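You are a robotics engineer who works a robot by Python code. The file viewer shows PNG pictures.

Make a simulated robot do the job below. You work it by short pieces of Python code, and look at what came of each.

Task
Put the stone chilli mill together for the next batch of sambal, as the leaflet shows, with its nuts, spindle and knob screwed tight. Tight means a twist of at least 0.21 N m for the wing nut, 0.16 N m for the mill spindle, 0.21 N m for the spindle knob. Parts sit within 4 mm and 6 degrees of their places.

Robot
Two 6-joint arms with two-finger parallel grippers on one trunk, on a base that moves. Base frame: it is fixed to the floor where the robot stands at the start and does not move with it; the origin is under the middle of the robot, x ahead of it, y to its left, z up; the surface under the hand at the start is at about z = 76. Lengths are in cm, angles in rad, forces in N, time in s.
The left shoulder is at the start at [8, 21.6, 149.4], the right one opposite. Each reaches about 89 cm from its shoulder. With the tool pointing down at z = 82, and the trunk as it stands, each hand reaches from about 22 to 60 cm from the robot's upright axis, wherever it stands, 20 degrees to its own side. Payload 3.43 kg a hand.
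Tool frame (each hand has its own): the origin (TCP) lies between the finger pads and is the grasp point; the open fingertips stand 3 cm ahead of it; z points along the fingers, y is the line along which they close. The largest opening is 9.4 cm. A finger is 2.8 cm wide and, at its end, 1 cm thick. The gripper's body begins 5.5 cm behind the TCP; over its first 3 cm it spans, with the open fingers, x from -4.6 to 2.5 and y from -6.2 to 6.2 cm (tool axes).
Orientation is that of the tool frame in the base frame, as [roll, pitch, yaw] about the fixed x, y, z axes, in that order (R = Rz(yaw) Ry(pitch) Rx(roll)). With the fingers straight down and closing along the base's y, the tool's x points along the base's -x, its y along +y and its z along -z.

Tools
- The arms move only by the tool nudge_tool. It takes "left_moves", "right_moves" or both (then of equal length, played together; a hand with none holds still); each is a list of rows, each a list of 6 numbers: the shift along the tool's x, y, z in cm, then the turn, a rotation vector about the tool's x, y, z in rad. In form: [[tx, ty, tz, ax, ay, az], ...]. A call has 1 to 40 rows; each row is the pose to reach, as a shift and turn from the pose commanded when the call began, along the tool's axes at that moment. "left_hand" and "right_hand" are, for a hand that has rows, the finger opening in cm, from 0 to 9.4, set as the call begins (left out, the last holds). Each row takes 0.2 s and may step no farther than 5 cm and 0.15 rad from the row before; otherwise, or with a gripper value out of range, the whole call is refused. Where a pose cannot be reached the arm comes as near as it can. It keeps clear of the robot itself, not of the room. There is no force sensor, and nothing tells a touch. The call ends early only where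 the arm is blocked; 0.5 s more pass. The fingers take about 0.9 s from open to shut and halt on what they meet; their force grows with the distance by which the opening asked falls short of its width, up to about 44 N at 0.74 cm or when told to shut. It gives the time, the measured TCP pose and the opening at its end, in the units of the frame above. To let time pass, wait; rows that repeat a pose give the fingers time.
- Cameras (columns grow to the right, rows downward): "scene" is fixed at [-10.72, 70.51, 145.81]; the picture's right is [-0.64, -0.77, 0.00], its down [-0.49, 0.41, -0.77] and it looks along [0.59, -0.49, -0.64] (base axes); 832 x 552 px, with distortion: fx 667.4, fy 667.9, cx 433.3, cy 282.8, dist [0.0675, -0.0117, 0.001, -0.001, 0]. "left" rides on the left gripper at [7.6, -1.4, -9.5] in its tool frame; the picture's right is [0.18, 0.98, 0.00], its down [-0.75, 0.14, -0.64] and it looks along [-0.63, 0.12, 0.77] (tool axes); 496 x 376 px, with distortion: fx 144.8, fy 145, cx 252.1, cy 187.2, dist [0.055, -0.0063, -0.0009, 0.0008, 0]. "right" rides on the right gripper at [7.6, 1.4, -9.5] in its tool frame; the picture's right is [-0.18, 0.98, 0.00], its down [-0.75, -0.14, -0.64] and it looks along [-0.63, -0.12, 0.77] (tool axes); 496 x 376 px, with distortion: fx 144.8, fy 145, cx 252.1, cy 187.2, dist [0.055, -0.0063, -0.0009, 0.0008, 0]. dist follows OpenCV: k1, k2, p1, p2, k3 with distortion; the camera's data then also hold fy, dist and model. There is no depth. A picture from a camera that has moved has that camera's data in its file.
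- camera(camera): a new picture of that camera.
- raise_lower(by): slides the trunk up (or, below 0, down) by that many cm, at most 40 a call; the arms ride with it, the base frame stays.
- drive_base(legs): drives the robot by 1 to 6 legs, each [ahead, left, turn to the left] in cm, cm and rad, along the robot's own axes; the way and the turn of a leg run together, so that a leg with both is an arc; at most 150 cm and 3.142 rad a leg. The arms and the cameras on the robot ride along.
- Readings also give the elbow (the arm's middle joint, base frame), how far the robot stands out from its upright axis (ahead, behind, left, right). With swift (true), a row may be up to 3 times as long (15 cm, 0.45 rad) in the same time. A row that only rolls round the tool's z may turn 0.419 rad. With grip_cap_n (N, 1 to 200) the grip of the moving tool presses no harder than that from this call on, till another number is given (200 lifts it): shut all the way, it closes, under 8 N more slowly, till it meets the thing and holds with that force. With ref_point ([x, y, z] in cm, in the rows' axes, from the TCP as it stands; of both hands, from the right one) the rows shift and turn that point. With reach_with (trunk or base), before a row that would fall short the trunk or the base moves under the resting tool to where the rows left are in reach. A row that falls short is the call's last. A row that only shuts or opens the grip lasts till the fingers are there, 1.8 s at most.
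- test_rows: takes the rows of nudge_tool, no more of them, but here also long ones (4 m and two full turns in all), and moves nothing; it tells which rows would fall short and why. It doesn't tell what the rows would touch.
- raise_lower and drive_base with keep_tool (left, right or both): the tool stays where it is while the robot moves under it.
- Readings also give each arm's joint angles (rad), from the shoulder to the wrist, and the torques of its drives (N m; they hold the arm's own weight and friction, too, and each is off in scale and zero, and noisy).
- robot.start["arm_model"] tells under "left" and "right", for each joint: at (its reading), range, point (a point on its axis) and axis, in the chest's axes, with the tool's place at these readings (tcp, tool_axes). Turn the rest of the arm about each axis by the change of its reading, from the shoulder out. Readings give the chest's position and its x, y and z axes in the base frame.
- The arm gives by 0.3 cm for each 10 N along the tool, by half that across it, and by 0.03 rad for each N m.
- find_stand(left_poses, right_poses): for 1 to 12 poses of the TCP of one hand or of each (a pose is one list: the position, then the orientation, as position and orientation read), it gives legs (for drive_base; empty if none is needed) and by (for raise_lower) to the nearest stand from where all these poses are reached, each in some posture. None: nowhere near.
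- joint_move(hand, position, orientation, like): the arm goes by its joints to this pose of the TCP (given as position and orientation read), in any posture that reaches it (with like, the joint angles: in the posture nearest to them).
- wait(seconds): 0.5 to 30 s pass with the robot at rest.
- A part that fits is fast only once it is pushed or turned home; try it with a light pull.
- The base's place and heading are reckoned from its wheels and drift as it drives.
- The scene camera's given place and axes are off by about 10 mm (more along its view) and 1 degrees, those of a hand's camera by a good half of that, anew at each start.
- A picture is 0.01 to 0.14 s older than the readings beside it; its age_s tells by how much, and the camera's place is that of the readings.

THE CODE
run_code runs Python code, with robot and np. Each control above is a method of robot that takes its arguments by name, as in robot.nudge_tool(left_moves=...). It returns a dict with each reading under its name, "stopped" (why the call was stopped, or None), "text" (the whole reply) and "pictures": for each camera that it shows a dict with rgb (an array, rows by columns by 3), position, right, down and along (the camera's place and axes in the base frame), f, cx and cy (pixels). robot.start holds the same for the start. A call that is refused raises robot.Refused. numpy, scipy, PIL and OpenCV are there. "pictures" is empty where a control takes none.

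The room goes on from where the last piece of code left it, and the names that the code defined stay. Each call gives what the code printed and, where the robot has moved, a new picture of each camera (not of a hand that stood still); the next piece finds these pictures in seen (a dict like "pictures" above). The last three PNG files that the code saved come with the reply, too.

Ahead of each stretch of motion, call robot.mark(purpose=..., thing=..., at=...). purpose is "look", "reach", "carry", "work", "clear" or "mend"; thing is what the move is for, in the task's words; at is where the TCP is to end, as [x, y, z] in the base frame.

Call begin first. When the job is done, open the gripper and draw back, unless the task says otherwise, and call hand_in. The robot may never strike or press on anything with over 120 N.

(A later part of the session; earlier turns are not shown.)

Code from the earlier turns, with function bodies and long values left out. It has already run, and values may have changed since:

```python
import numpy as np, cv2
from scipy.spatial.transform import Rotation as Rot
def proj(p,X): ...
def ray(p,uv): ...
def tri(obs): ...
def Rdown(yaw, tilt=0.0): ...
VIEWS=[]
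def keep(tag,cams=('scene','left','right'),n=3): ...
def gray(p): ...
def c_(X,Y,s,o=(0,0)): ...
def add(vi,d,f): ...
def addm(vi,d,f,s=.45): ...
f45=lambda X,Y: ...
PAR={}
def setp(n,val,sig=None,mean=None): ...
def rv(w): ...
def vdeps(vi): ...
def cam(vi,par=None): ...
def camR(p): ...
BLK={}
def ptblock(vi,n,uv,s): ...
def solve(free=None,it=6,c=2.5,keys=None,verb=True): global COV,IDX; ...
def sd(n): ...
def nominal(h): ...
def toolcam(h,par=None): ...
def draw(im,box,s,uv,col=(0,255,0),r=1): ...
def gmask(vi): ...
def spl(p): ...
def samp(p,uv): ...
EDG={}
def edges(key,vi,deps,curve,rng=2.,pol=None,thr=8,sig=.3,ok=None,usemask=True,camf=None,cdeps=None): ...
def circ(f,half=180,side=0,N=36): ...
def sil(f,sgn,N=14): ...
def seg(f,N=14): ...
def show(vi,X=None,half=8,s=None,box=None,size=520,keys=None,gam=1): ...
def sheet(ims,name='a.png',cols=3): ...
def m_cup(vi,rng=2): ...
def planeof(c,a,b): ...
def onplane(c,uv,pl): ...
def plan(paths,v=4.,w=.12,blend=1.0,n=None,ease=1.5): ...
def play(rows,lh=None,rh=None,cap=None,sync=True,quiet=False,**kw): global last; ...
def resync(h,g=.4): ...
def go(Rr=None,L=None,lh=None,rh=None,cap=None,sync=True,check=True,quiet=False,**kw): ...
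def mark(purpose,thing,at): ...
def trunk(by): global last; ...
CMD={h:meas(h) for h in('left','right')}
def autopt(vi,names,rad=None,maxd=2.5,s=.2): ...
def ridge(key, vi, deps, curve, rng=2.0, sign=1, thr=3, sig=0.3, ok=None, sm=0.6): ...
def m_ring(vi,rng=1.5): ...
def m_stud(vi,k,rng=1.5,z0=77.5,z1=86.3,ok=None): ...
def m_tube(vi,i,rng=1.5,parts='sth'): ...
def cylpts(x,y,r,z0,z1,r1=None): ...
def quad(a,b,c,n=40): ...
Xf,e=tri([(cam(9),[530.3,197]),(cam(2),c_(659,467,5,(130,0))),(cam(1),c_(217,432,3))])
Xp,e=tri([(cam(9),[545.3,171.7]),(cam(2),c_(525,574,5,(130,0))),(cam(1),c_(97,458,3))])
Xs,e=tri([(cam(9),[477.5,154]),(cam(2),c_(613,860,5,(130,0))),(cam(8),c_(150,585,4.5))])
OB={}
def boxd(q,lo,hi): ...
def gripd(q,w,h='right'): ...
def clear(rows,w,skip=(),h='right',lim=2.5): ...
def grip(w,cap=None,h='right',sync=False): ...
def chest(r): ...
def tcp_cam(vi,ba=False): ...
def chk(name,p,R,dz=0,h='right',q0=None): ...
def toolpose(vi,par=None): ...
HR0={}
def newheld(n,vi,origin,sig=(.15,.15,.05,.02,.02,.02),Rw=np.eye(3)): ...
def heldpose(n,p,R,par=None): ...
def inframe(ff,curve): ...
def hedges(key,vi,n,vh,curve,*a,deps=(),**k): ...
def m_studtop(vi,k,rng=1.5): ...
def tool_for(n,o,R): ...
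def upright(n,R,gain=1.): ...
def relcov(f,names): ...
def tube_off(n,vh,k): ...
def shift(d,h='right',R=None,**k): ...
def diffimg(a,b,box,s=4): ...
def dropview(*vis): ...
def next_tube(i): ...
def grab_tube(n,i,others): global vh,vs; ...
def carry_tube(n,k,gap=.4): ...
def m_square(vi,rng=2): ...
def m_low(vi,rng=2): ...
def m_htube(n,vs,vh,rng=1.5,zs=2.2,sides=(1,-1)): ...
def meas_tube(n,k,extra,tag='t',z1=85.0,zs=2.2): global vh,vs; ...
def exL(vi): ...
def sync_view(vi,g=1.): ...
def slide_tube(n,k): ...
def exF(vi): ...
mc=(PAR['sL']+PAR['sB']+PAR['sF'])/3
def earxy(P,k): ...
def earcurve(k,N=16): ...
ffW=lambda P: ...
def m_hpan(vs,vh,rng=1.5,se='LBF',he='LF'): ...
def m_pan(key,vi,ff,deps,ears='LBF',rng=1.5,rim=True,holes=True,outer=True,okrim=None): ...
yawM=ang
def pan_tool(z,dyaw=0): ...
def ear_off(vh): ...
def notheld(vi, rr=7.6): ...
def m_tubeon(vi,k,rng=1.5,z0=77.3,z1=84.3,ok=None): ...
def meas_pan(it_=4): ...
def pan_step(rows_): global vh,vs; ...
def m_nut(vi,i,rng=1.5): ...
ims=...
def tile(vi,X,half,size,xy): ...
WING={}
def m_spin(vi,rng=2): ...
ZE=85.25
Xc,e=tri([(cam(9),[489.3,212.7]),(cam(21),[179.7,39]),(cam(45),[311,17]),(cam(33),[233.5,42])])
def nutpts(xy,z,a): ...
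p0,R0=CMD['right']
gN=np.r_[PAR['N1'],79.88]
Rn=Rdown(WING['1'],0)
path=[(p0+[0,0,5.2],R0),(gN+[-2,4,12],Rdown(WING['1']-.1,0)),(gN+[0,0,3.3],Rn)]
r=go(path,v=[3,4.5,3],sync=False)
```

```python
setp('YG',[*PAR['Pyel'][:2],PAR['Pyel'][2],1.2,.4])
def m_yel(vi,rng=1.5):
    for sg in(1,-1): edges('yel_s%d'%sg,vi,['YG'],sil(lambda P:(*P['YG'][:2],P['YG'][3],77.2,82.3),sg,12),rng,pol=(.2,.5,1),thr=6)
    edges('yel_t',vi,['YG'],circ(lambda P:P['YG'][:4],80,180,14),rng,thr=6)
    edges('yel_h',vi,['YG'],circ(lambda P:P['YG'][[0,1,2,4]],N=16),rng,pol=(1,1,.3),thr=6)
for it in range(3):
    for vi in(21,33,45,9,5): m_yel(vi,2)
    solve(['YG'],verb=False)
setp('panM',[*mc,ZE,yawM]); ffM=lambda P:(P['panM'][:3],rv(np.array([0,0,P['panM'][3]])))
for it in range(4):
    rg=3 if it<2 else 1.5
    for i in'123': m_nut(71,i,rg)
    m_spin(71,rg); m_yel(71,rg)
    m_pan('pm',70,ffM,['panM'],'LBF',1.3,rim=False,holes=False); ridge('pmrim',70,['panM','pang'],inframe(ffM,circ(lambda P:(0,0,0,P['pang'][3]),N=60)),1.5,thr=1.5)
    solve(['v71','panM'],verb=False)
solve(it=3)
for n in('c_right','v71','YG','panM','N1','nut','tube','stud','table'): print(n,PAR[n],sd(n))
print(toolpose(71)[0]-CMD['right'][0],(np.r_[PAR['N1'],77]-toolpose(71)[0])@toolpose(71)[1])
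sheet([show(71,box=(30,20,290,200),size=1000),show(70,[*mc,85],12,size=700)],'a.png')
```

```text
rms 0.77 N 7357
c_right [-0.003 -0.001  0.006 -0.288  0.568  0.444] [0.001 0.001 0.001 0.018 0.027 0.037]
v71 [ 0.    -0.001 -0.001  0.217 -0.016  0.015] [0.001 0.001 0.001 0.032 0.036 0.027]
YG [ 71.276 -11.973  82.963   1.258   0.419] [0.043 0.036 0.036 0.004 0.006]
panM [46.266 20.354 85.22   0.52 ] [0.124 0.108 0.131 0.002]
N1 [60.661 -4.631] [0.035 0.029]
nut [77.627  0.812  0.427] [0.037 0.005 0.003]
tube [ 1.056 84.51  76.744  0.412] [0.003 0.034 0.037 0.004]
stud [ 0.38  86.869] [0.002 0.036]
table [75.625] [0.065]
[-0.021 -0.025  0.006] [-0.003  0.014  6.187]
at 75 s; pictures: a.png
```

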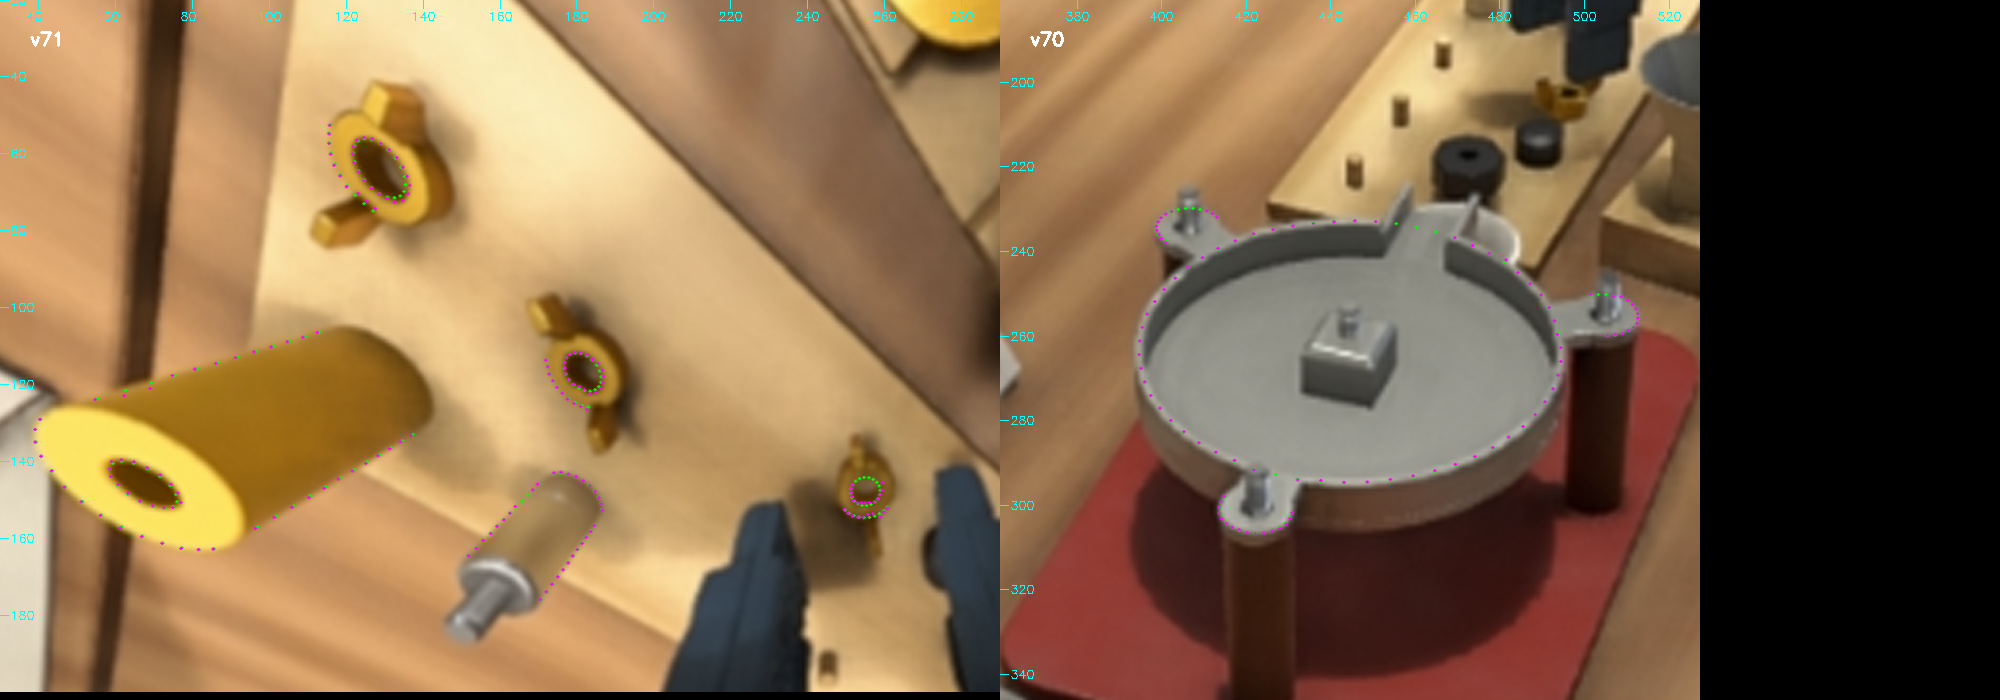

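```python
for k in [k for k in BLK if k[0]=='e' and k[1].startswith('hp') and k[2]>=62]: BLK.pop(k); EDG.pop(k[1:],None)
solve(it=4)
bad=[(k,round(float(np.sqrt(np.mean(b[1](PAR)**2))),1)) for k,b in BLK.items() if np.sqrt(np.mean(b[1](PAR)**2))>1.6]; print(bad)
for n in('c_right','c_scene','v71','YG','panM','N1','nut','tube','stud','table','sL','sB','sF'): print(n,PAR[n],sd(n))
print(toolpose(71)[0]-CMD['right'][0],(np.r_[PAR['N1'],77]-toolpose(71)[0])@toolpose(71)[1])
```

```text
rms 0.45 N 6541
[(('p', 1, 'yel'), 1.9), (('p', 1, 't2'), 1.7), (('p', 1, 'cNR'), 1.8), (('e', 'nut3_o', 8), 1.7)]
c_right [-0.003 -0.001  0.007 -0.297  0.556  0.406] [0.001 0.001 0.001 0.019 0.028 0.039]
c_scene [-0.003  0.001  0.014  0.744  0.527  0.28 ] [0.001 0.001 0.001 0.085 0.074 0.104]
v71 [ 0.    -0.    -0.     0.18  -0.01  -0.001] [0.001 0.001 0.001 0.036 0.036 0.027]
YG [ 71.229 -12.009  82.966   1.258   0.42 ] [0.046 0.04  0.036 0.004 0.006]
panM [46.166 20.394 85.296  0.519] [0.127 0.109 0.133 0.002]
N1 [60.615 -4.659] [0.039 0.032]
nut [77.631  0.812  0.427] [0.037 0.005 0.003]
tube [ 1.056 84.515 76.747  0.412] [0.003 0.034 0.037 0.004]
stud [ 0.38  86.876] [0.002 0.036]
table [75.644] [0.066]
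sL [41.666 28.158] [0.04  0.029]
sB [55.094 20.3  ] [0.038 0.029]
sF [41.62  12.624] [0.039 0.029]
[-0.062 -0.019 -0.01 ] [0.032 0.011 6.17 ]
at 75 s; pictures: none, as the robot has not moved
```

```python
mc=(PAR['sL']+PAR['sB']+PAR['sF'])/3
sync_view(71,.6)
gN=np.r_[PAR['N1'],79.9]
r=go([(gN,Rn)],v=1.5,rh=2.7,sync=False)
grip(0,cap=22)
v=keep('n1_grip',('scene','right')); vs,vh=v['scene']['id'],v['right']['id']
for it in range(3):
    for i in'23': m_nut(vh,i,2.5)
    m_spin(vh,2.5); m_yel(vh,2.5); solve(['v%d'%vh],verb=False)
print(toolpose(vh)[0]-gN)
sheet([show(vh,box=(215,120,300,205),size=750,gam=.6),show(vs,gN-[0,0,2],4,size=750)],'a.png')
```

```text
sync [-0.06 -0.02 -0.01] [0.004 0.005 0.   ]
right t=75.8 at [60.48 -4.45 80.  ] W [ 52.93 -29.59  80.  ] err [-0.14  0.21  0.1 ] [ 0.003 -0.003 -0.004] w 2.69 q [0.318, 0.019, 0.0, 1.485, 0.003, -1.501, -1.232] tq [-1.81, 6.21, 0.2, 5.4, 0.26, 0.19, 0.06] chest [8.58, 7.32, 142.36]
right t=77.0 at [60.48 -4.41 79.99] W [ 52.95 -29.56  79.99] err [-0.14  0.25  0.09] [ 0.002 -0.    -0.001] w 1.61 q [0.314, 0.023, 0.0, 1.484, 0.0, -1.506, -1.227] tq [-0.79, 6.01, 0.18, 6.18, 0.08, 0.31, -0.05] chest [8.59, 7.29, 142.34]
views n1_grip {'scene': 72, 'right': 73}
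[-0.034  0.111  0.084]
at 77 s; pictures: scene, right, a.png
```

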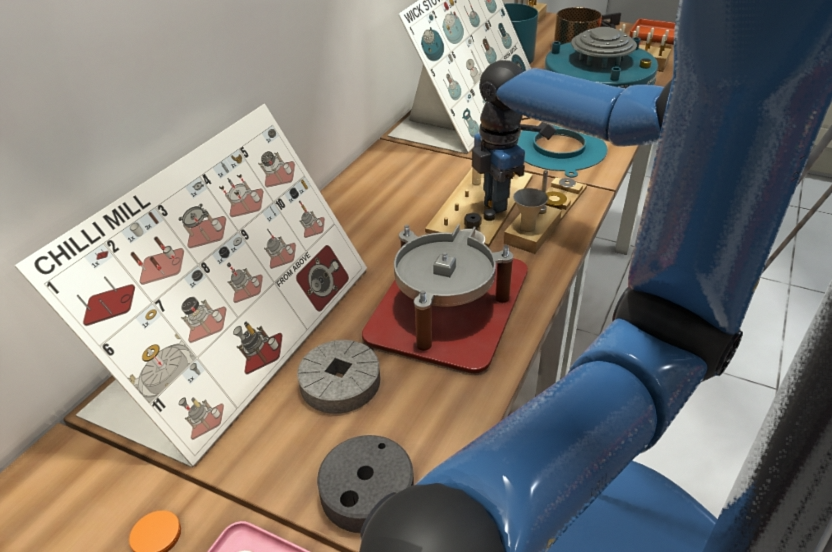

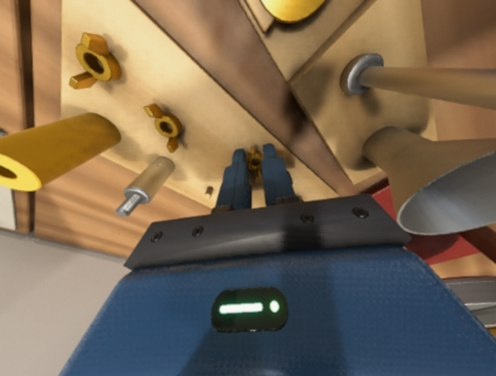

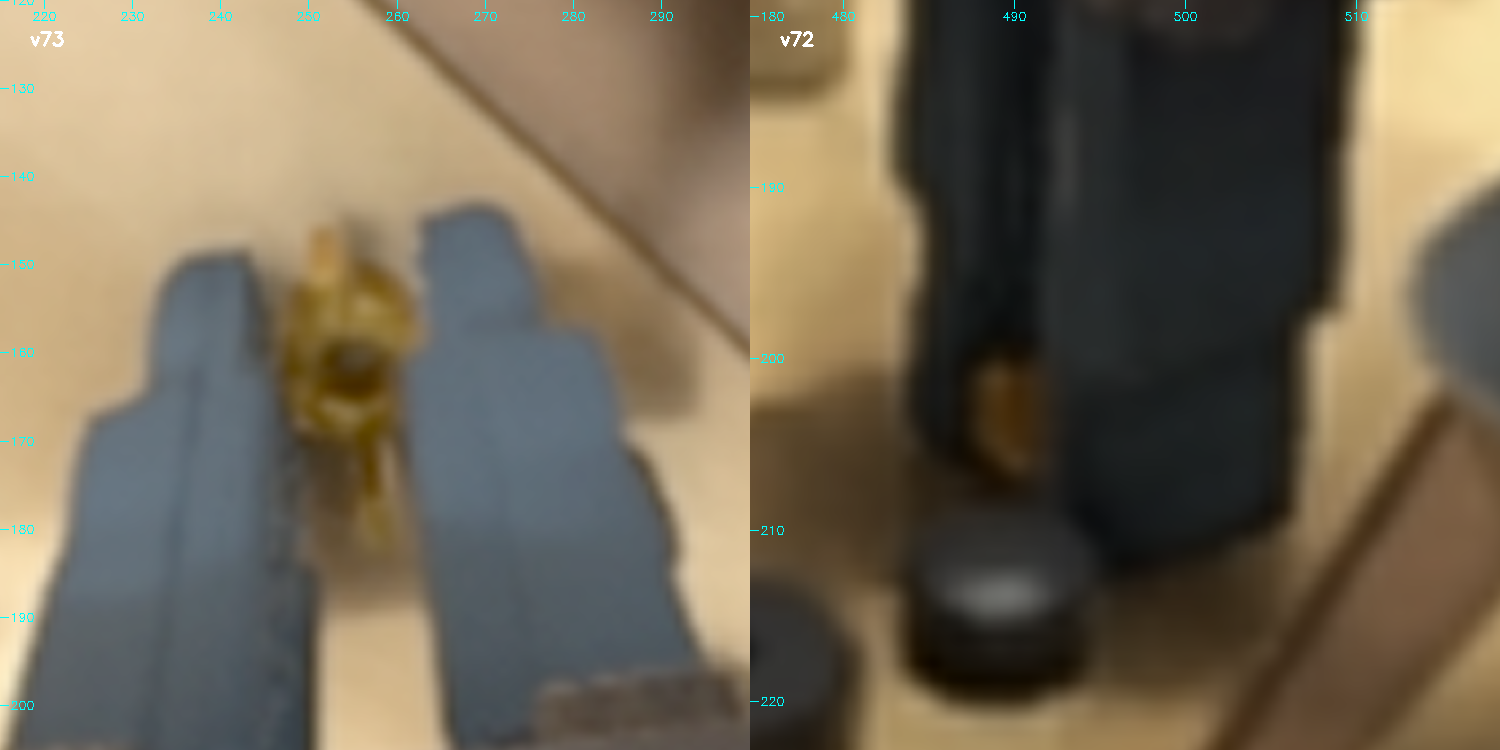

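```python
def m_hnut(n,vh,rng=1.2):
    hedges('i',vh,n,vh,circ(lambda P:(0,0,.885,.427),N=20),rng,pol=(1,1,.2),thr=3,usemask=False)
    hedges('f',vh,n,vh,circ(lambda P:(0,0,.885,.81),35,180,8),rng,thr=3,usemask=False)
newheld('HN1',vh,[*PAR['N1'],PAR['tube'][2]],(.06,.06,.03,.02,.02,.02))
for it in range(2): m_hnut('HN1',vh); solve(['HN1'],verb=False)
print('nut in tool',HR0['HN1']@PAR['HN1'][:3])
sync_view(vh,.4)
def yaw_of(R): return np.arctan2(-R[1,0],-R[0,0])
def carry_nut(n,k,hd,gap=.35):
    p0,R0=CMD['right']; y0=yaw_of(R0); y0=hd-((hd-y0)%(2*np.pi)); R1=Rdown(hd,0)
    pB=tool_for(n,[*PAR['s'+k],PAR['stud'][1]+.09+gap],R1); zt=max(pB[2]+1.2,92)
    f=lambda t:Rdown(y0+(hd-y0)*t,0)
    path=[(p0+[0,0,2.5],f(0)),(p0+(pB-p0)*[.12,.12,0]+[0,0,zt-p0[2]],f(.25)),(np.r_[(.45*p0+.55*pB)[:2],zt],f(.62)),(np.r_[(.03*p0+.97*pB)[:2],zt],R1),(pB,R1)]
    vv=[2,4,4.5,4.5,.9]
    clear(plan({'right':path},v=vv,w=.14)['right'],1.6,lim=1.5,skip=[x for x in OB if x.startswith('nut')])
    mark('carry','wing nut',pB)
    return go(path,v=vv,w=.14,sync=False)
r=carry_nut('HN1','B',np.radians(148))
if r:
    v=keep('n1_over',('scene','right')); vs,vh=v['scene']['id'],v['right']['id']
    sheet([show(vh,box=(205,110,310,215),size=750,gam=.6),show(vs,[*PAR['sB'],87],4,size=750)],'a.png')
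```

```text
nut in tool [0.104 0.001 3.24 ]
sync [-0.03  0.11  0.08] [ 0.    -0.002  0.   ]
clearance {('cap', 'tip'): (0.63, 0), ('studB', 'tip'): (0.68, 13)}
right t=80.3 at [55.11 20.27 90.46] W [58.51 -4.92 90.46] err [ 0.1  -0.09 -0.1 ] [ 0.007  0.001 -0.006] w 1.61 q [-0.33, 0.178, 0.0, 1.621, 0.005, -1.794, -1.812] tq [-0.47, 9.44, 0.22, 8.09, -0.02, -0.21, -0.04] chest [8.69, 7.27, 142.46]
views n1_over {'scene': 74, 'right': 75}
at 80 s; pictures: scene, right, a.png
```

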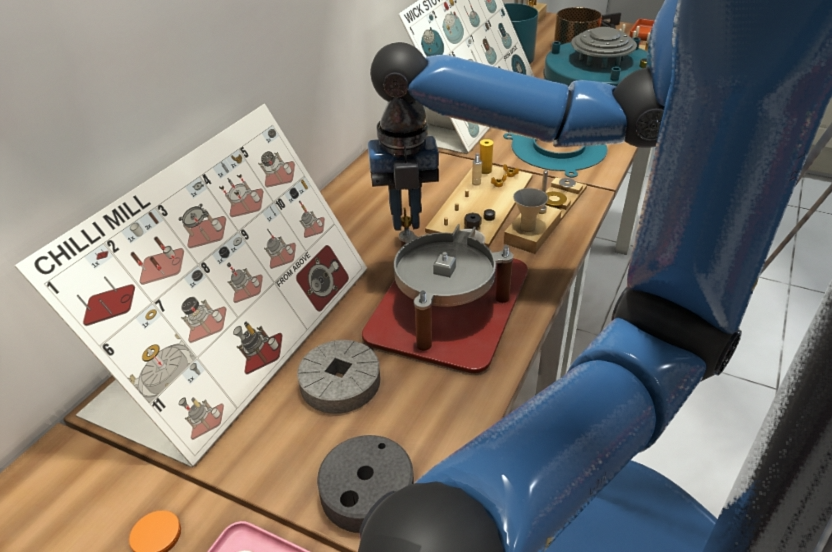

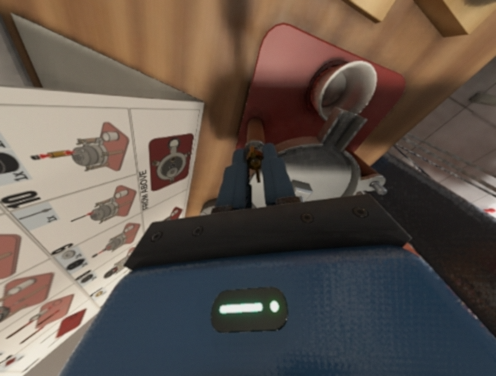

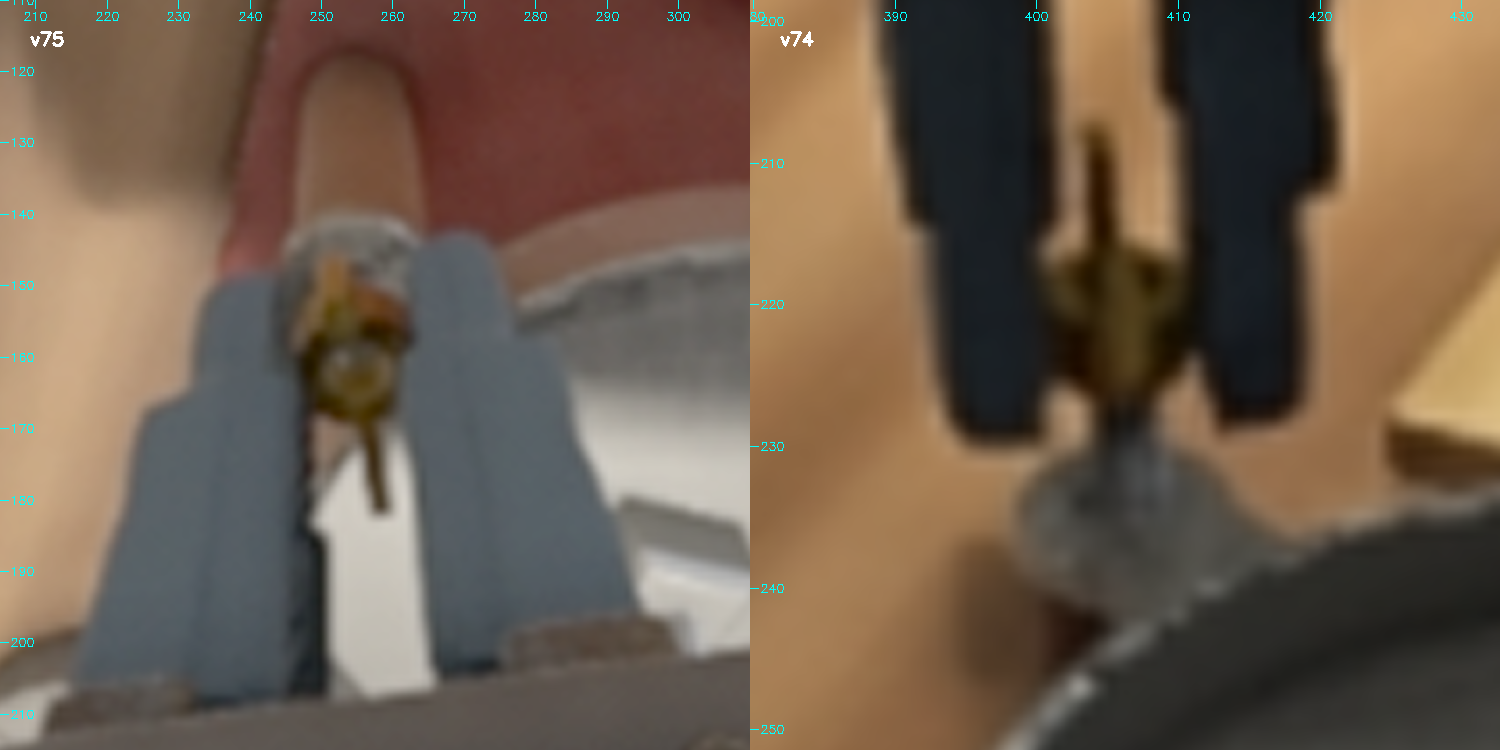

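```python
OCC={'pan':(*mc,7.35,83.15,85.3),'cup':(*PAR['ring'][:2],2.75,77,81.7),'low':(*PAR['low'][:2],5.5,75.6,78.65),'upp':(*PAR['upp'][:2],5.5,75.6,79.1),'funnel':(*Xf[:2],3,80,84.5),'pin':(*Xp[:2],.45,77,86.2),'yel':(*PAR['YG'][:2],1.26,76.7,83),'spin':(*PAR['spin'][:2],.9,76.7,82.5)}
for k in'LBF': OCC['tube'+k]=(*PAR['s'+k],1.06,77,84.7); OCC['ear'+k]=(*PAR['s'+k],1.2,84.7,85.3); OCC['stud'+k]=(*PAR['s'+k],.4,85.3,87)
sp=mc+9.3*np.array([np.cos(yawM-np.pi/2),np.sin(yawM-np.pi/2)]); OCC['spout']=(*sp,2.0,83.1,85.3)
def vis(vi,skip=(),m=.2):
    cp=cam(vi)['position']; occ=dict(OCC)
    def ok(X,uv):
        g=np.ones(len(X),bool); D=cp-X
        for n,(x,y,r,z0,z1) in occ.items():
            if n in skip: continue
            ta=(z0-X[:,2])/D[:,2]; tb=(z1+.05-X[:,2])/D[:,2]; t0=np.clip(np.minimum(ta,tb),0,1); t1=np.clip(np.maximum(ta,tb),0,1)
            q=X[:,:2]-[x,y]; t=np.clip(-(q*D[:,:2]).sum(1)/(D[:,:2]**2).sum(1),t0,t1)
            g&=~((t1>t0)&(np.linalg.norm(q+t[:,None]*D[:,:2],axis=1)<r+m))
        return g
    return ok
setp('cupM',[*PAR['ring'][:2],81.65,2.74])
for k in'LBF': setp('TO'+k,PAR['s'+k],.07)
def m_mill(vi,rng=1.5,ears='LBF',tubes='LBF',inner=True):
    edges('cupM',vi,['cupM'],circ(lambda P:P['cupM'],N=48),rng,pol=(-.5,-1,-1),thr=6,ok=vis(vi,['cup']))
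    for k in tubes:
        for sg in(1,-1): edges('tubeon%s%d'%(k,sg),vi,['TO'+k],sil(lambda P,k=k:(*P['TO'+k],1.055,77.3,84.3),sg,14),rng,thr=5,ok=vis(vi,['tube'+k]))
    a=np.arange(72)*5.; free=np.all([np.abs((a-x+180)%360-180)>13 for x in(90,-30,-150,-90)],0); v_=vis(vi,['pan'])
    if VIEWS[vi]['cam']=='scene':
        ridge('pmrim',vi,['panM','pang'],inframe(ffM,circ(lambda P:(0,0,0,P['pang'][3]),N=72)),rng,thr=1.5,ok=lambda X,uv:free&v_(X,uv))
    else:
        edges('pmro',vi,['panM','rim'],inframe(ffM,circ(lambda P:(0,0,0,P['rim'][0]),N=72)),rng,pol=(-.5,-1,-1),thr=5,ok=lambda X,uv:free&v_(X,uv))
        if inner:
            cp=cam(vi)['position']
            edges('pmri',vi,['panM','rim'],inframe(ffM,circ(lambda P:(0,0,0,P['rim'][1]),N=72)),rng,pol=(1,1,1),thr=6,ok=lambda X,uv:free&v_(X,uv)&(((X-cp)[:,:2]*(X[:,:2]-mc)).sum(1)>7))
    for k in ears: edges('pmo'+k,vi,['panM','pang'],inframe(ffM,earcurve(k)),rng,pol=(0,-1,-1.4),thr=6,ok=vis(vi,['ear'+k,'tube'+k,'pan']))
def m_stones(vi,rng=2):
    if 'low' in OCC:
        edges('low_t',vi,['low'],circ(lambda P:P['low'],N=60),rng,thr=6,ok=vis(vi,['low']))
    if 'upp' in OCC:
        edges('upp_t',vi,['upp'],circ(lambda P:P['upp'],80,180,N=30),rng,thr=6,ok=vis(vi,['upp']))
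# leaflet patches
lo=PAR['PlBR'].copy(); le1=PAR['PlBL']-lo; le1/=np.linalg.norm(le1); le2=PAR['PlTR']-lo; le2-=le1*(le2@le1); le2/=np.linalg.norm(le2); ln=np.cross(le1,le2)
setp('leaf',[0,0,0],[.5,.02,.02])
def leafX(P,s,t): return lo+np.multiply.outer(s,le1)+np.multiply.outer(t,le2)+np.multiply.outer(P['leaf'][0]+P['leaf'][1]*(s-20)+P['leaf'][2]*(t-15),ln)
def leafimg(vi,res=.1):
    s,t=np.meshgrid(np.arange(0,41.6,res),np.arange(0,30,res)); X=leafX(PAR,s,t); c=cam(vi); uv=proj(c,X).astype(np.float32)
    g=cv2.remap(gray(VIEWS[vi]),uv[...,0],uv[...,1],cv2.INTER_CUBIC); m=cv2.remap(1-gmask(vi),uv[...,0],uv[...,1],cv2.INTER_NEAREST)>0
    m&=vis(vi)(X.reshape(-1,3),None).reshape(m.shape); return g,m,uv
def lnorm(g,sg): g=cv2.GaussianBlur(g,(0,0),sg); return np.log(g+10)-np.log(cv2.GaussianBlur(g,(0,0),12)+10)
LP=[(s,t) for s in np.arange(3,40,3.6) for t in np.arange(3,28,3.6)]
def m_leaf(vi,ref=9):
    g0,m0,uv0=leafimg(ref); g,m,uv=leafimg(vi); A=lnorm(g0,1.2); Bm=lnorm(g,1.0); o=[]
    for s,t in LP:
        j,i=int(round(s*10)),int(round(t*10)); h=18;R_=7
        if i-h-R_<0 or j-h-R_<0 or i+h+R_>=g.shape[0] or j+h+R_>=g.shape[1] or not m[i-h-R_:i+h+R_+1,j-h-R_:j+h+R_+1].all(): continue
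        T=A[i-h:i+h+1,j-h:j+h+1]; gy,gx=np.gradient(T); ev=np.linalg.eigvalsh([[np.sum(gx*gx),np.sum(gx*gy)],[np.sum(gx*gy),np.sum(gy*gy)]])
        if ev[0]<.25: continue
        cc=cv2.matchTemplate(Bm[i-h-R_:i+h+R_+1,j-h-R_:j+h+R_+1],T,cv2.TM_CCOEFF_NORMED); a,b=np.unravel_index(cc.argmax(),cc.shape)
        if cc.max()<.85 or min(a,b)==0 or max(a,b)==2*R_: continue
        da=.5*(cc[a-1,b]-cc[a+1,b])/(cc[a-1,b]-2*cc[a,b]+cc[a+1,b]); db=.5*(cc[a,b-1]-cc[a,b+1])/(cc[a,b-1]-2*cc[a,b]+cc[a,b+1])
        o.append((uv0[i,j],proj(cam(vi),leafX(PAR,np.array(j/10+(b+db-R_)/10),np.array(i/10+(a+da-R_)/10)))))
    BLK.pop(('l',vi),None)
    if len(o)<2: return 0
    u0=np.array([x[0] for x in o],float); u1=np.array([x[1] for x in o]); cs=cam(ref); rc=ray(cs,u0)@cs['R']; k=.3*np.sqrt(max(1,len(o)/8))
    def fn(P):
        cs=cam(ref,P); d=rc@cs['R'].T; nn=ln-P['leaf'][1]*le1-P['leaf'][2]*le2; q=leafX(P,np.array(20.),np.array(15.))
        X=cs['position']+d*(((q-cs['position'])@nn)/(d@nn))[:,None]
        return ((proj(cam(vi,P),X)-u1)/k).ravel()
    BLK['l',vi]=(vdeps(vi)+['c_scene','leaf'],fn); return len(o)
occ_now=OCC; OCC={}
old=[1,2,4,5,7,8,21,25,39,41]
for it in range(2):
    print([m_leaf(v_) for v_ in old]); solve(['leaf'],verb=False)
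OCC=occ_now
print(PAR['leaf'],[(v_,np.sqrt(np.mean(BLK['l',v_][1](PAR)**2)).round(2)) for v_ in old if ('l',v_) in BLK])
for it in range(3):
    edges('cupM',20,['cupM'],circ(lambda P:P['cupM'],N=48),1.5,pol=(-.5,-1,-1),thr=6)
    for v_ in(39,41,51): edges('cupM',v_,['cupM'],circ(lambda P:P['cupM'],N=48),2,pol=(-.5,-1,-1),thr=6)
    solve(['cupM'],verb=False)
m_mill(70,1.2)
for it in range(4):
    n_=m_leaf(vh); m_mill(vh,2.5 if it<2 else 1.5); m_hnut('HN1',vh); solve(['v%d'%vh],verb=False)
solve(it=3); print(n_)
def nut_off(n,vh,k):
    d,s=relcov(lambda P:heldpose(n,*toolpose(vh,P),P)[0]-np.r_[P['s'+k],P['stud'][1]+.09],[n,'v%d'%vh,'s'+k,'stud'])
    print('nut bottom minus stud top',d,'+-',s,'v',PAR['v%d'%vh],'tool-cmd',toolpose(vh)[0]-CMD['right'][0],Rot.from_matrix(toolpose(vh)[1]@CMD['right'][1].T).as_rotvec()); return d
d=nut_off('HN1',vh,'B')
for n in('c_right','c_scene','cupM','panM','TOB','TOF','TOL','leaf'): print(n,PAR[n],sd(n))
sheet([show(vh,box=(200,30,420,215),size=1000,gam=.7)],'a.png')
```

```text
[15, 12, 15, 35, 11, 17, 10, 20, 10, 7]
[15, 12, 15, 35, 12, 17, 11, 21, 10, 7]
[0.184 0.    0.005] [(1, np.float64(0.27)), (2, np.float64(0.38)), (4, np.float64(0.42)), (5, np.float64(0.37)), (7, np.float64(1.13)), (8, np.float64(0.46)), (21, np.float64(0.71)), (25, np.float64(0.54)), (39, np.float64(0.4)), (41, np.float64(0.75))]
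rms 0.45 N 7377
23
nut bottom minus stud top [ 0.184 -0.102  0.091] +- [0.031 0.032 0.045] v [-0.    -0.    -0.     0.093  0.027  0.06 ] tool-cmd [ 0.134 -0.118 -0.247] [ 0.008 -0.002 -0.002]
c_right [-0.003 -0.001  0.007 -0.305  0.542  0.369] [0.001 0.001 0.001 0.016 0.023 0.031]
c_scene [-0.003  0.001  0.015  0.745  0.548  0.324] [0.001 0.001 0.001 0.073 0.062 0.086]
cupM [51.754 10.562 81.662  2.723] [0.029 0.026 0.039 0.009]
panM [46.184 20.353 85.245  0.519] [0.029 0.025 0.036 0.002]
TOB [55.148 20.208] [0.05  0.046]
TOF [41.591 12.602] [0.031 0.028]
TOL [41.614 28.104] [0.058 0.05 ]
leaf [ 0.127 -0.     0.004] [0.037 0.001 0.001]
at 80 s; pictures: a.png
```

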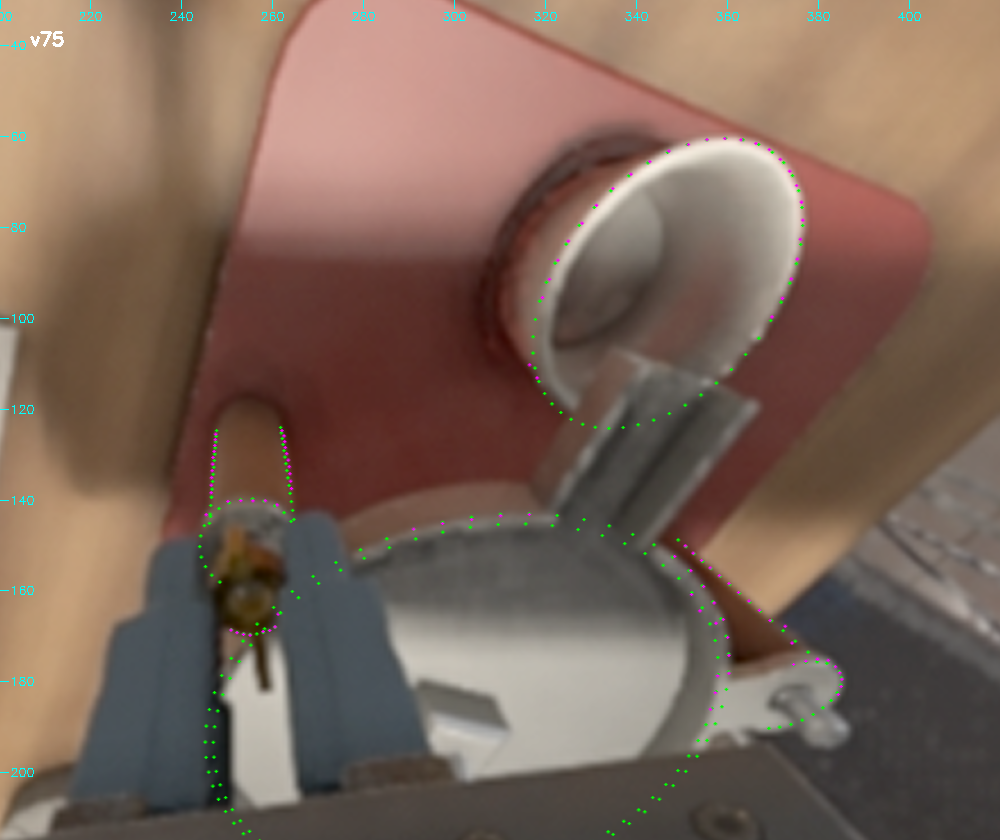

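```python
setp('fs',[1.33,.93],[.08,.08])
def m_fing(vs,vh,rng=1.5,z0=1.2,z1=2.5):
    h=VIEWS[vh]['cam']; w=VIEWS[vh]['read'][h+'_gripper_width']/2; p,R=toolpose(vh); c=cam(vs)
    cs=[(sx,sy) for sx in(1,-1) for sy in(1,-1)]; us=[proj(c,p+R@[sx*1.33,sy*(w+.93),2])[0] for sx,sy in cs]
    for nm,(sx,sy) in(('a',cs[int(np.argmin(us))]),('b',cs[int(np.argmax(us))])):
        cv=seg(lambda P,sx=sx,sy=sy:(np.array([sx*P['fs'][0],sy*(w+P['fs'][1]),z0]),np.array([sx*P['fs'][0],sy*(w+P['fs'][1]),z1]),np.array([0,0,(z0+z1)/2])),8)
        edges('fing'+h+nm,vs,['fs','v%d'%vh],inframe(lambda P:toolpose(vh,P),cv),rng,pol=(1,.7,.3),thr=8)
def snap(tag='x',cams=('scene','right')):
    global vs,vh
    v=keep(tag,cams); vs,vh=v['scene']['id'],v[cams[1]]['id']; return v
def locate(extra=None,fing=True,free=(),vi=None):
    vi=vh if vi is None else vi
    for it in range(4):
        rg=2.5 if it<2 else 1.5
        m_leaf(vi); m_mill(vi,rg); m_stones(vi,rg)
        if fing: m_fing(vs,vi,rg)
        if extra: extra(vi,rg)
        solve(['v%d'%vi,'fs']+list(free),verb=False,it=3)
m_fing(vs,vh); solve(['v%d'%vh,'fs'],verb=False); d=nut_off('HN1',vh,'B'); print(PAR['fs'])
CMD['right']=(CMD['right'][0]+[0,0,-.2],CMD['right'][1])
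p0,R0=CMD['right']; c=np.array([-.16,.03,0])
r=play({'right':[(p0+c*.7+[0,0,.05],R0),(p0+c,R0),(p0+c-[0,0,.15],R0),(p0+c-[0,0,.3],R0)]},sync=False)
snap(); locate(); d=nut_off('HN1',vh,'B')
sheet([show(vh,box=(205,110,310,215),size=700,gam=.6),show(vs,[*PAR['sB'],87],4,size=700)],'a.png')
```

```text
nut bottom minus stud top [ 0.186 -0.099  0.093] +- [0.01  0.009 0.011] v [-0.     0.    -0.     0.095  0.032  0.062] tool-cmd [ 0.136 -0.115 -0.244] [ 0.008 -0.002 -0.002]
[1.338 1.034]
right t=81.6 at [55.   20.5  90.17] W [58.51 -4.66 90.17] err [0.15 0.11 0.11] [ 0.007  0.001 -0.006] w 1.61 q [-0.335, 0.176, 0.0, 1.616, 0.005, -1.787, -1.805] tq [-0.69, 9.36, 0.28, 7.98, 0.06, -0.03, -0.05] chest [8.67, 7.25, 142.46]
views x {'scene': 76, 'right': 77}
nut bottom minus stud top [ 0.001  0.052 -0.108] +- [0.009 0.008 0.011] v [-0.    -0.     0.001  0.08  -0.01  -0.02 ] tool-cmd [0.114 0.009 0.055] [ 0.007 -0.001 -0.003]
at 82 s; pictures: scene, a.png
```

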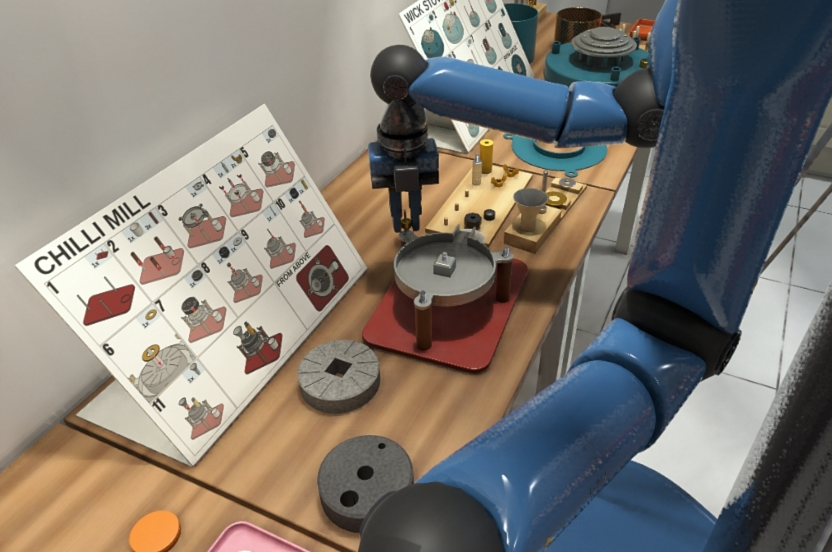

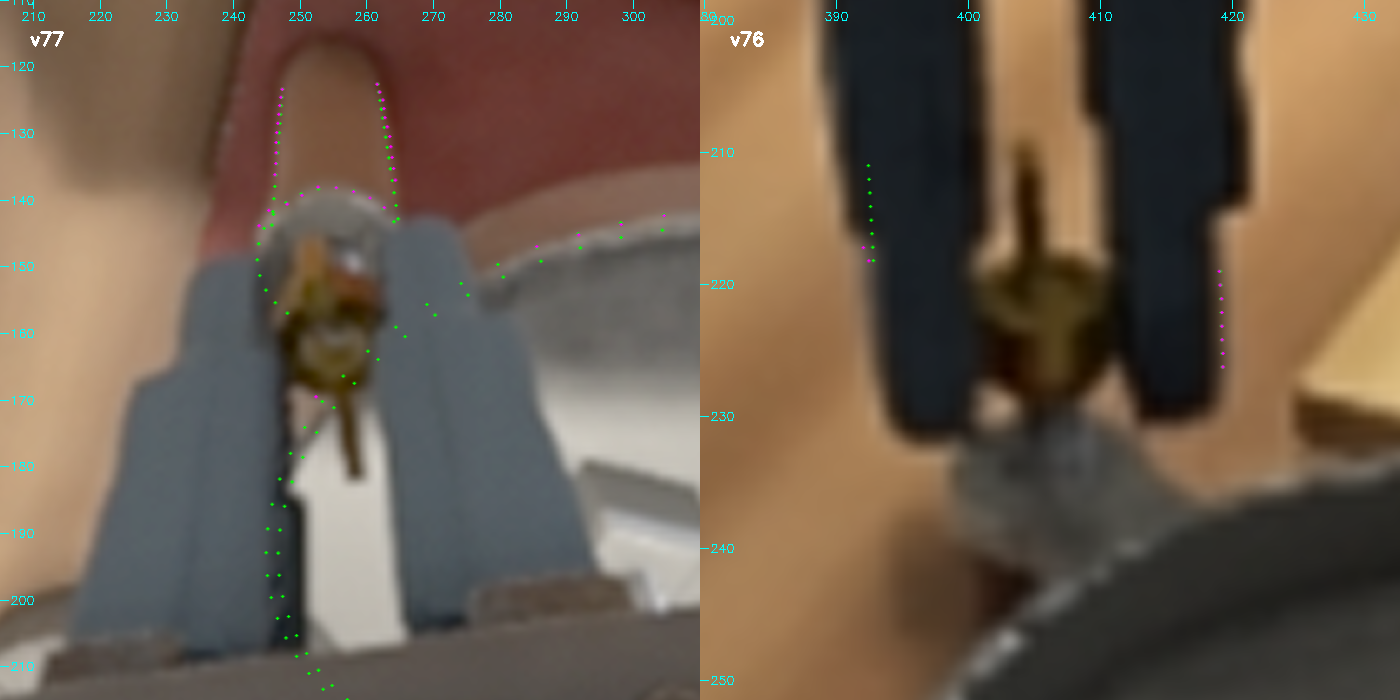

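```python
for k in [k for k in BLK if k[0]=='e' and k[1].startswith('fing')]: BLK.pop(k); EDG.pop(k[1:],None)
def locate(extra=None,free=(),vi=None):
    vi=vh if vi is None else vi
    for it in range(4):
        rg=2.5 if it<2 else 1.5
        m_leaf(vi); m_mill(vi,rg); m_stones(vi,rg)
        if extra: extra(vi,rg)
        solve(['v%d'%vi]+list(free),verb=False,it=3)
mark('work','wing nut',CMD['right'][0]-[0,0,1.5])
r=shift([0,-.02,-.25],n=2)
snap(); locate(); d=nut_off('HN1',vh,'B')
p0,R0=CMD['right']
for dz in(0,.004,.03):
    try: print(dz,robot.test_rows(right_moves=[[0,0,dz*i,0,0,.41*i] for i in(1,2,3)])['text'])
    except robot.Refused as e: print(dz,'refused',e)
sheet([show(vh,box=(205,110,310,215),size=700,gam=.6),show(vs,[*PAR['sB'],87],4,size=700)],'a.png')
```

```text
right t=82.1 at [54.87 20.29 89.86] W [58.3  -4.8  89.86] err [ 0.02 -0.08  0.05] [ 0.007  0.001 -0.006] w 1.61 q [-0.335, 0.176, 0.0, 1.609, 0.005, -1.782, -1.806] tq [-0.87, 8.94, 0.3, 8.17, 0.07, 0.03, -0.02] chest [8.66, 7.25, 142.46]
views x {'scene': 78, 'right': 79}
nut bottom minus stud top [ 0.001  0.048 -0.335] +- [0.009 0.009 0.012] v [-0.     0.     0.     0.02   0.132 -0.063] tool-cmd [0.112 0.024 0.078] [ 0.007 -0.002 -0.003]
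0 every row is in reach
0.004 every row is in reach
0.03 every row is in reach
at 82 s; pictures: scene, a.png
```

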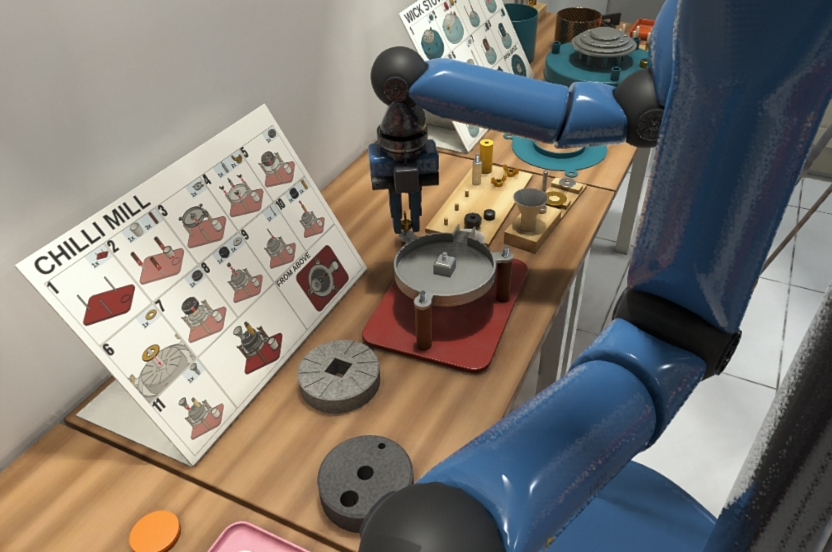

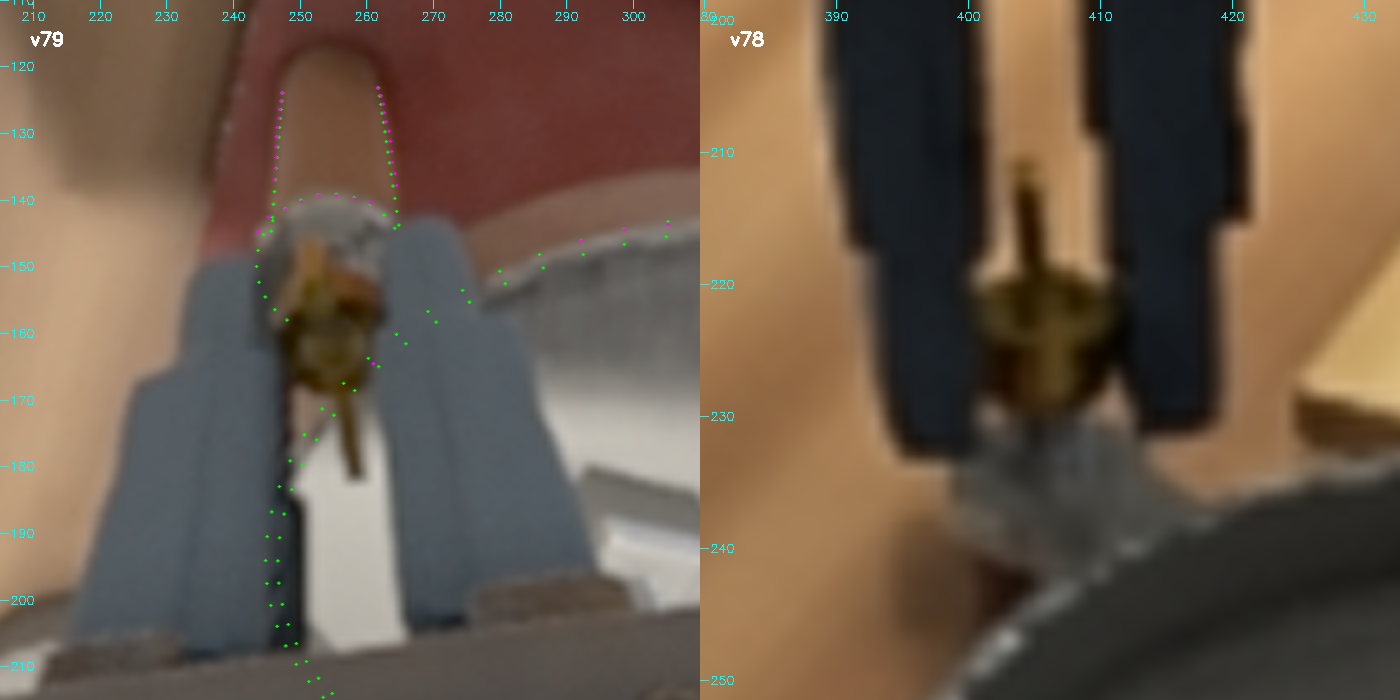

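```python
r=shift([0,0,-.35],n=2)
snap(); locate(); d=nut_off('HN1',vh,'B')
sheet([show(vh,box=(205,110,310,215),size=600,gam=.6),show(vs,[*PAR['sB'],87],4,size=600)],'a.png')
```

```text
right t=82.8 at [54.85 20.39 89.47] W [58.33 -4.7  89.47] err [0.   0.02 0.01] [ 0.007  0.001 -0.006] w 1.61 q [-0.335, 0.171, 0.0, 1.6, 0.005, -1.768, -1.806] tq [-0.66, 8.99, 0.15, 8.56, 0.03, -0.15, -0.05] chest [8.68, 7.26, 142.46]
views x {'scene': 80, 'right': 81}
nut bottom minus stud top [-0.048  0.002 -0.768] +- [0.01  0.009 0.011] v [-0.    -0.     0.002  0.008 -0.018 -0.018] tool-cmd [ 0.064 -0.02  -0.006] [ 0.007 -0.001 -0.003]
at 83 s; pictures: scene, right, a.png
```

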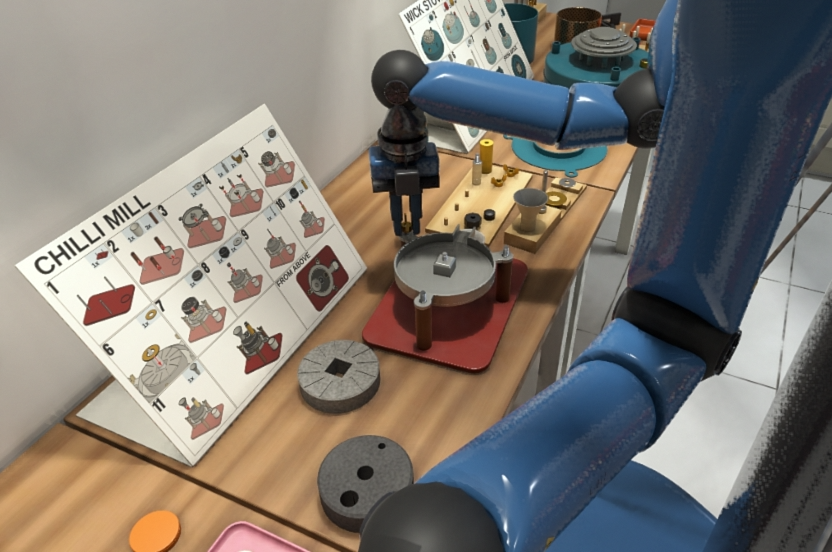

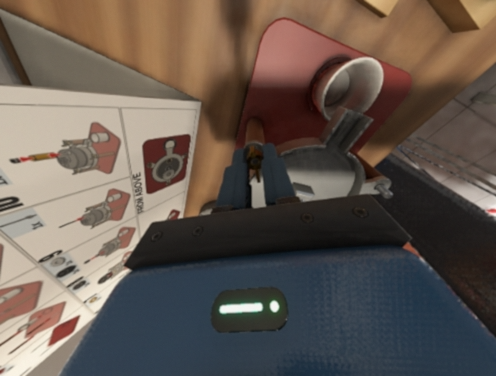

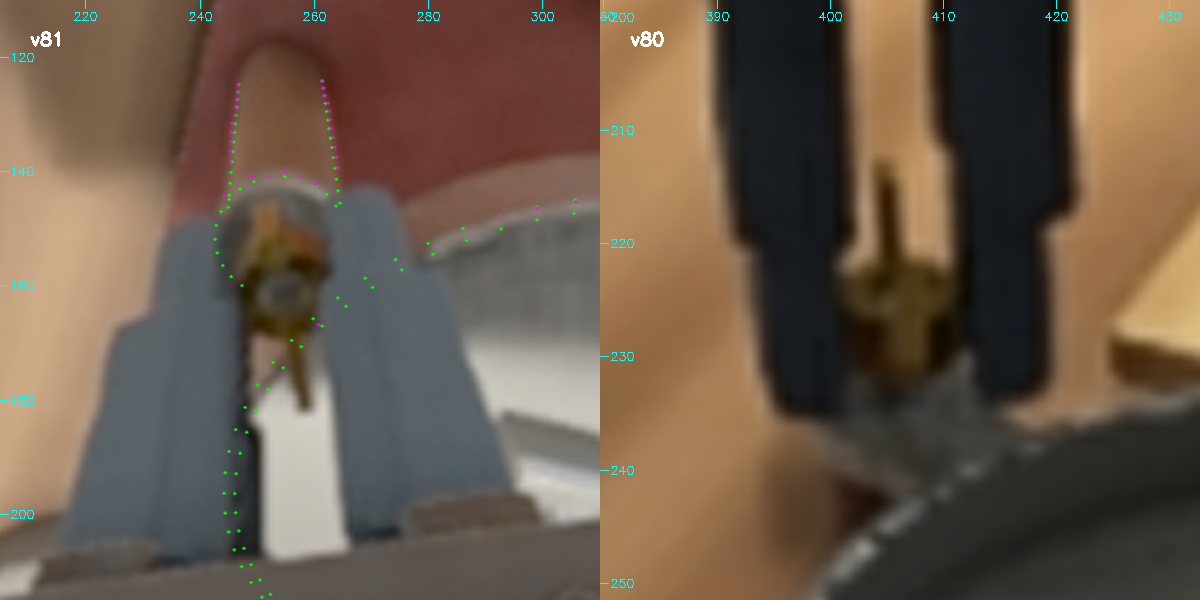

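```python
r=shift([.02,0,-.4],n=2)
snap(); locate(); d=nut_off('HN1',vh,'B')
sheet([show(vh,box=(205,110,310,215),size=600,gam=.6),show(vs,[*PAR['sB'],87],4,size=600)],'a.png')
```

```text
right t=83.6 at [55.02 20.34 89.1 ] W [58.46 -4.82 89.1 ] err [ 0.15 -0.03  0.04] [ 0.007  0.001 -0.006] w 1.61 q [-0.335, 0.171, 0.0, 1.587, 0.005, -1.756, -1.806] tq [-0.83, 9.66, 0.21, 8.21, -0.36, -0.4, 0.04] chest [8.66, 7.27, 142.46]
views x {'scene': 82, 'right': 83}
nut bottom minus stud top [ 0.01  -0.026 -1.18 ] +- [0.009 0.009 0.011] v [ 0.    -0.001  0.002  0.038  0.011  0.07 ] tool-cmd [ 0.106 -0.051 -0.018] [ 0.008 -0.    -0.003]
at 84 s; pictures: scene, right, a.png
```

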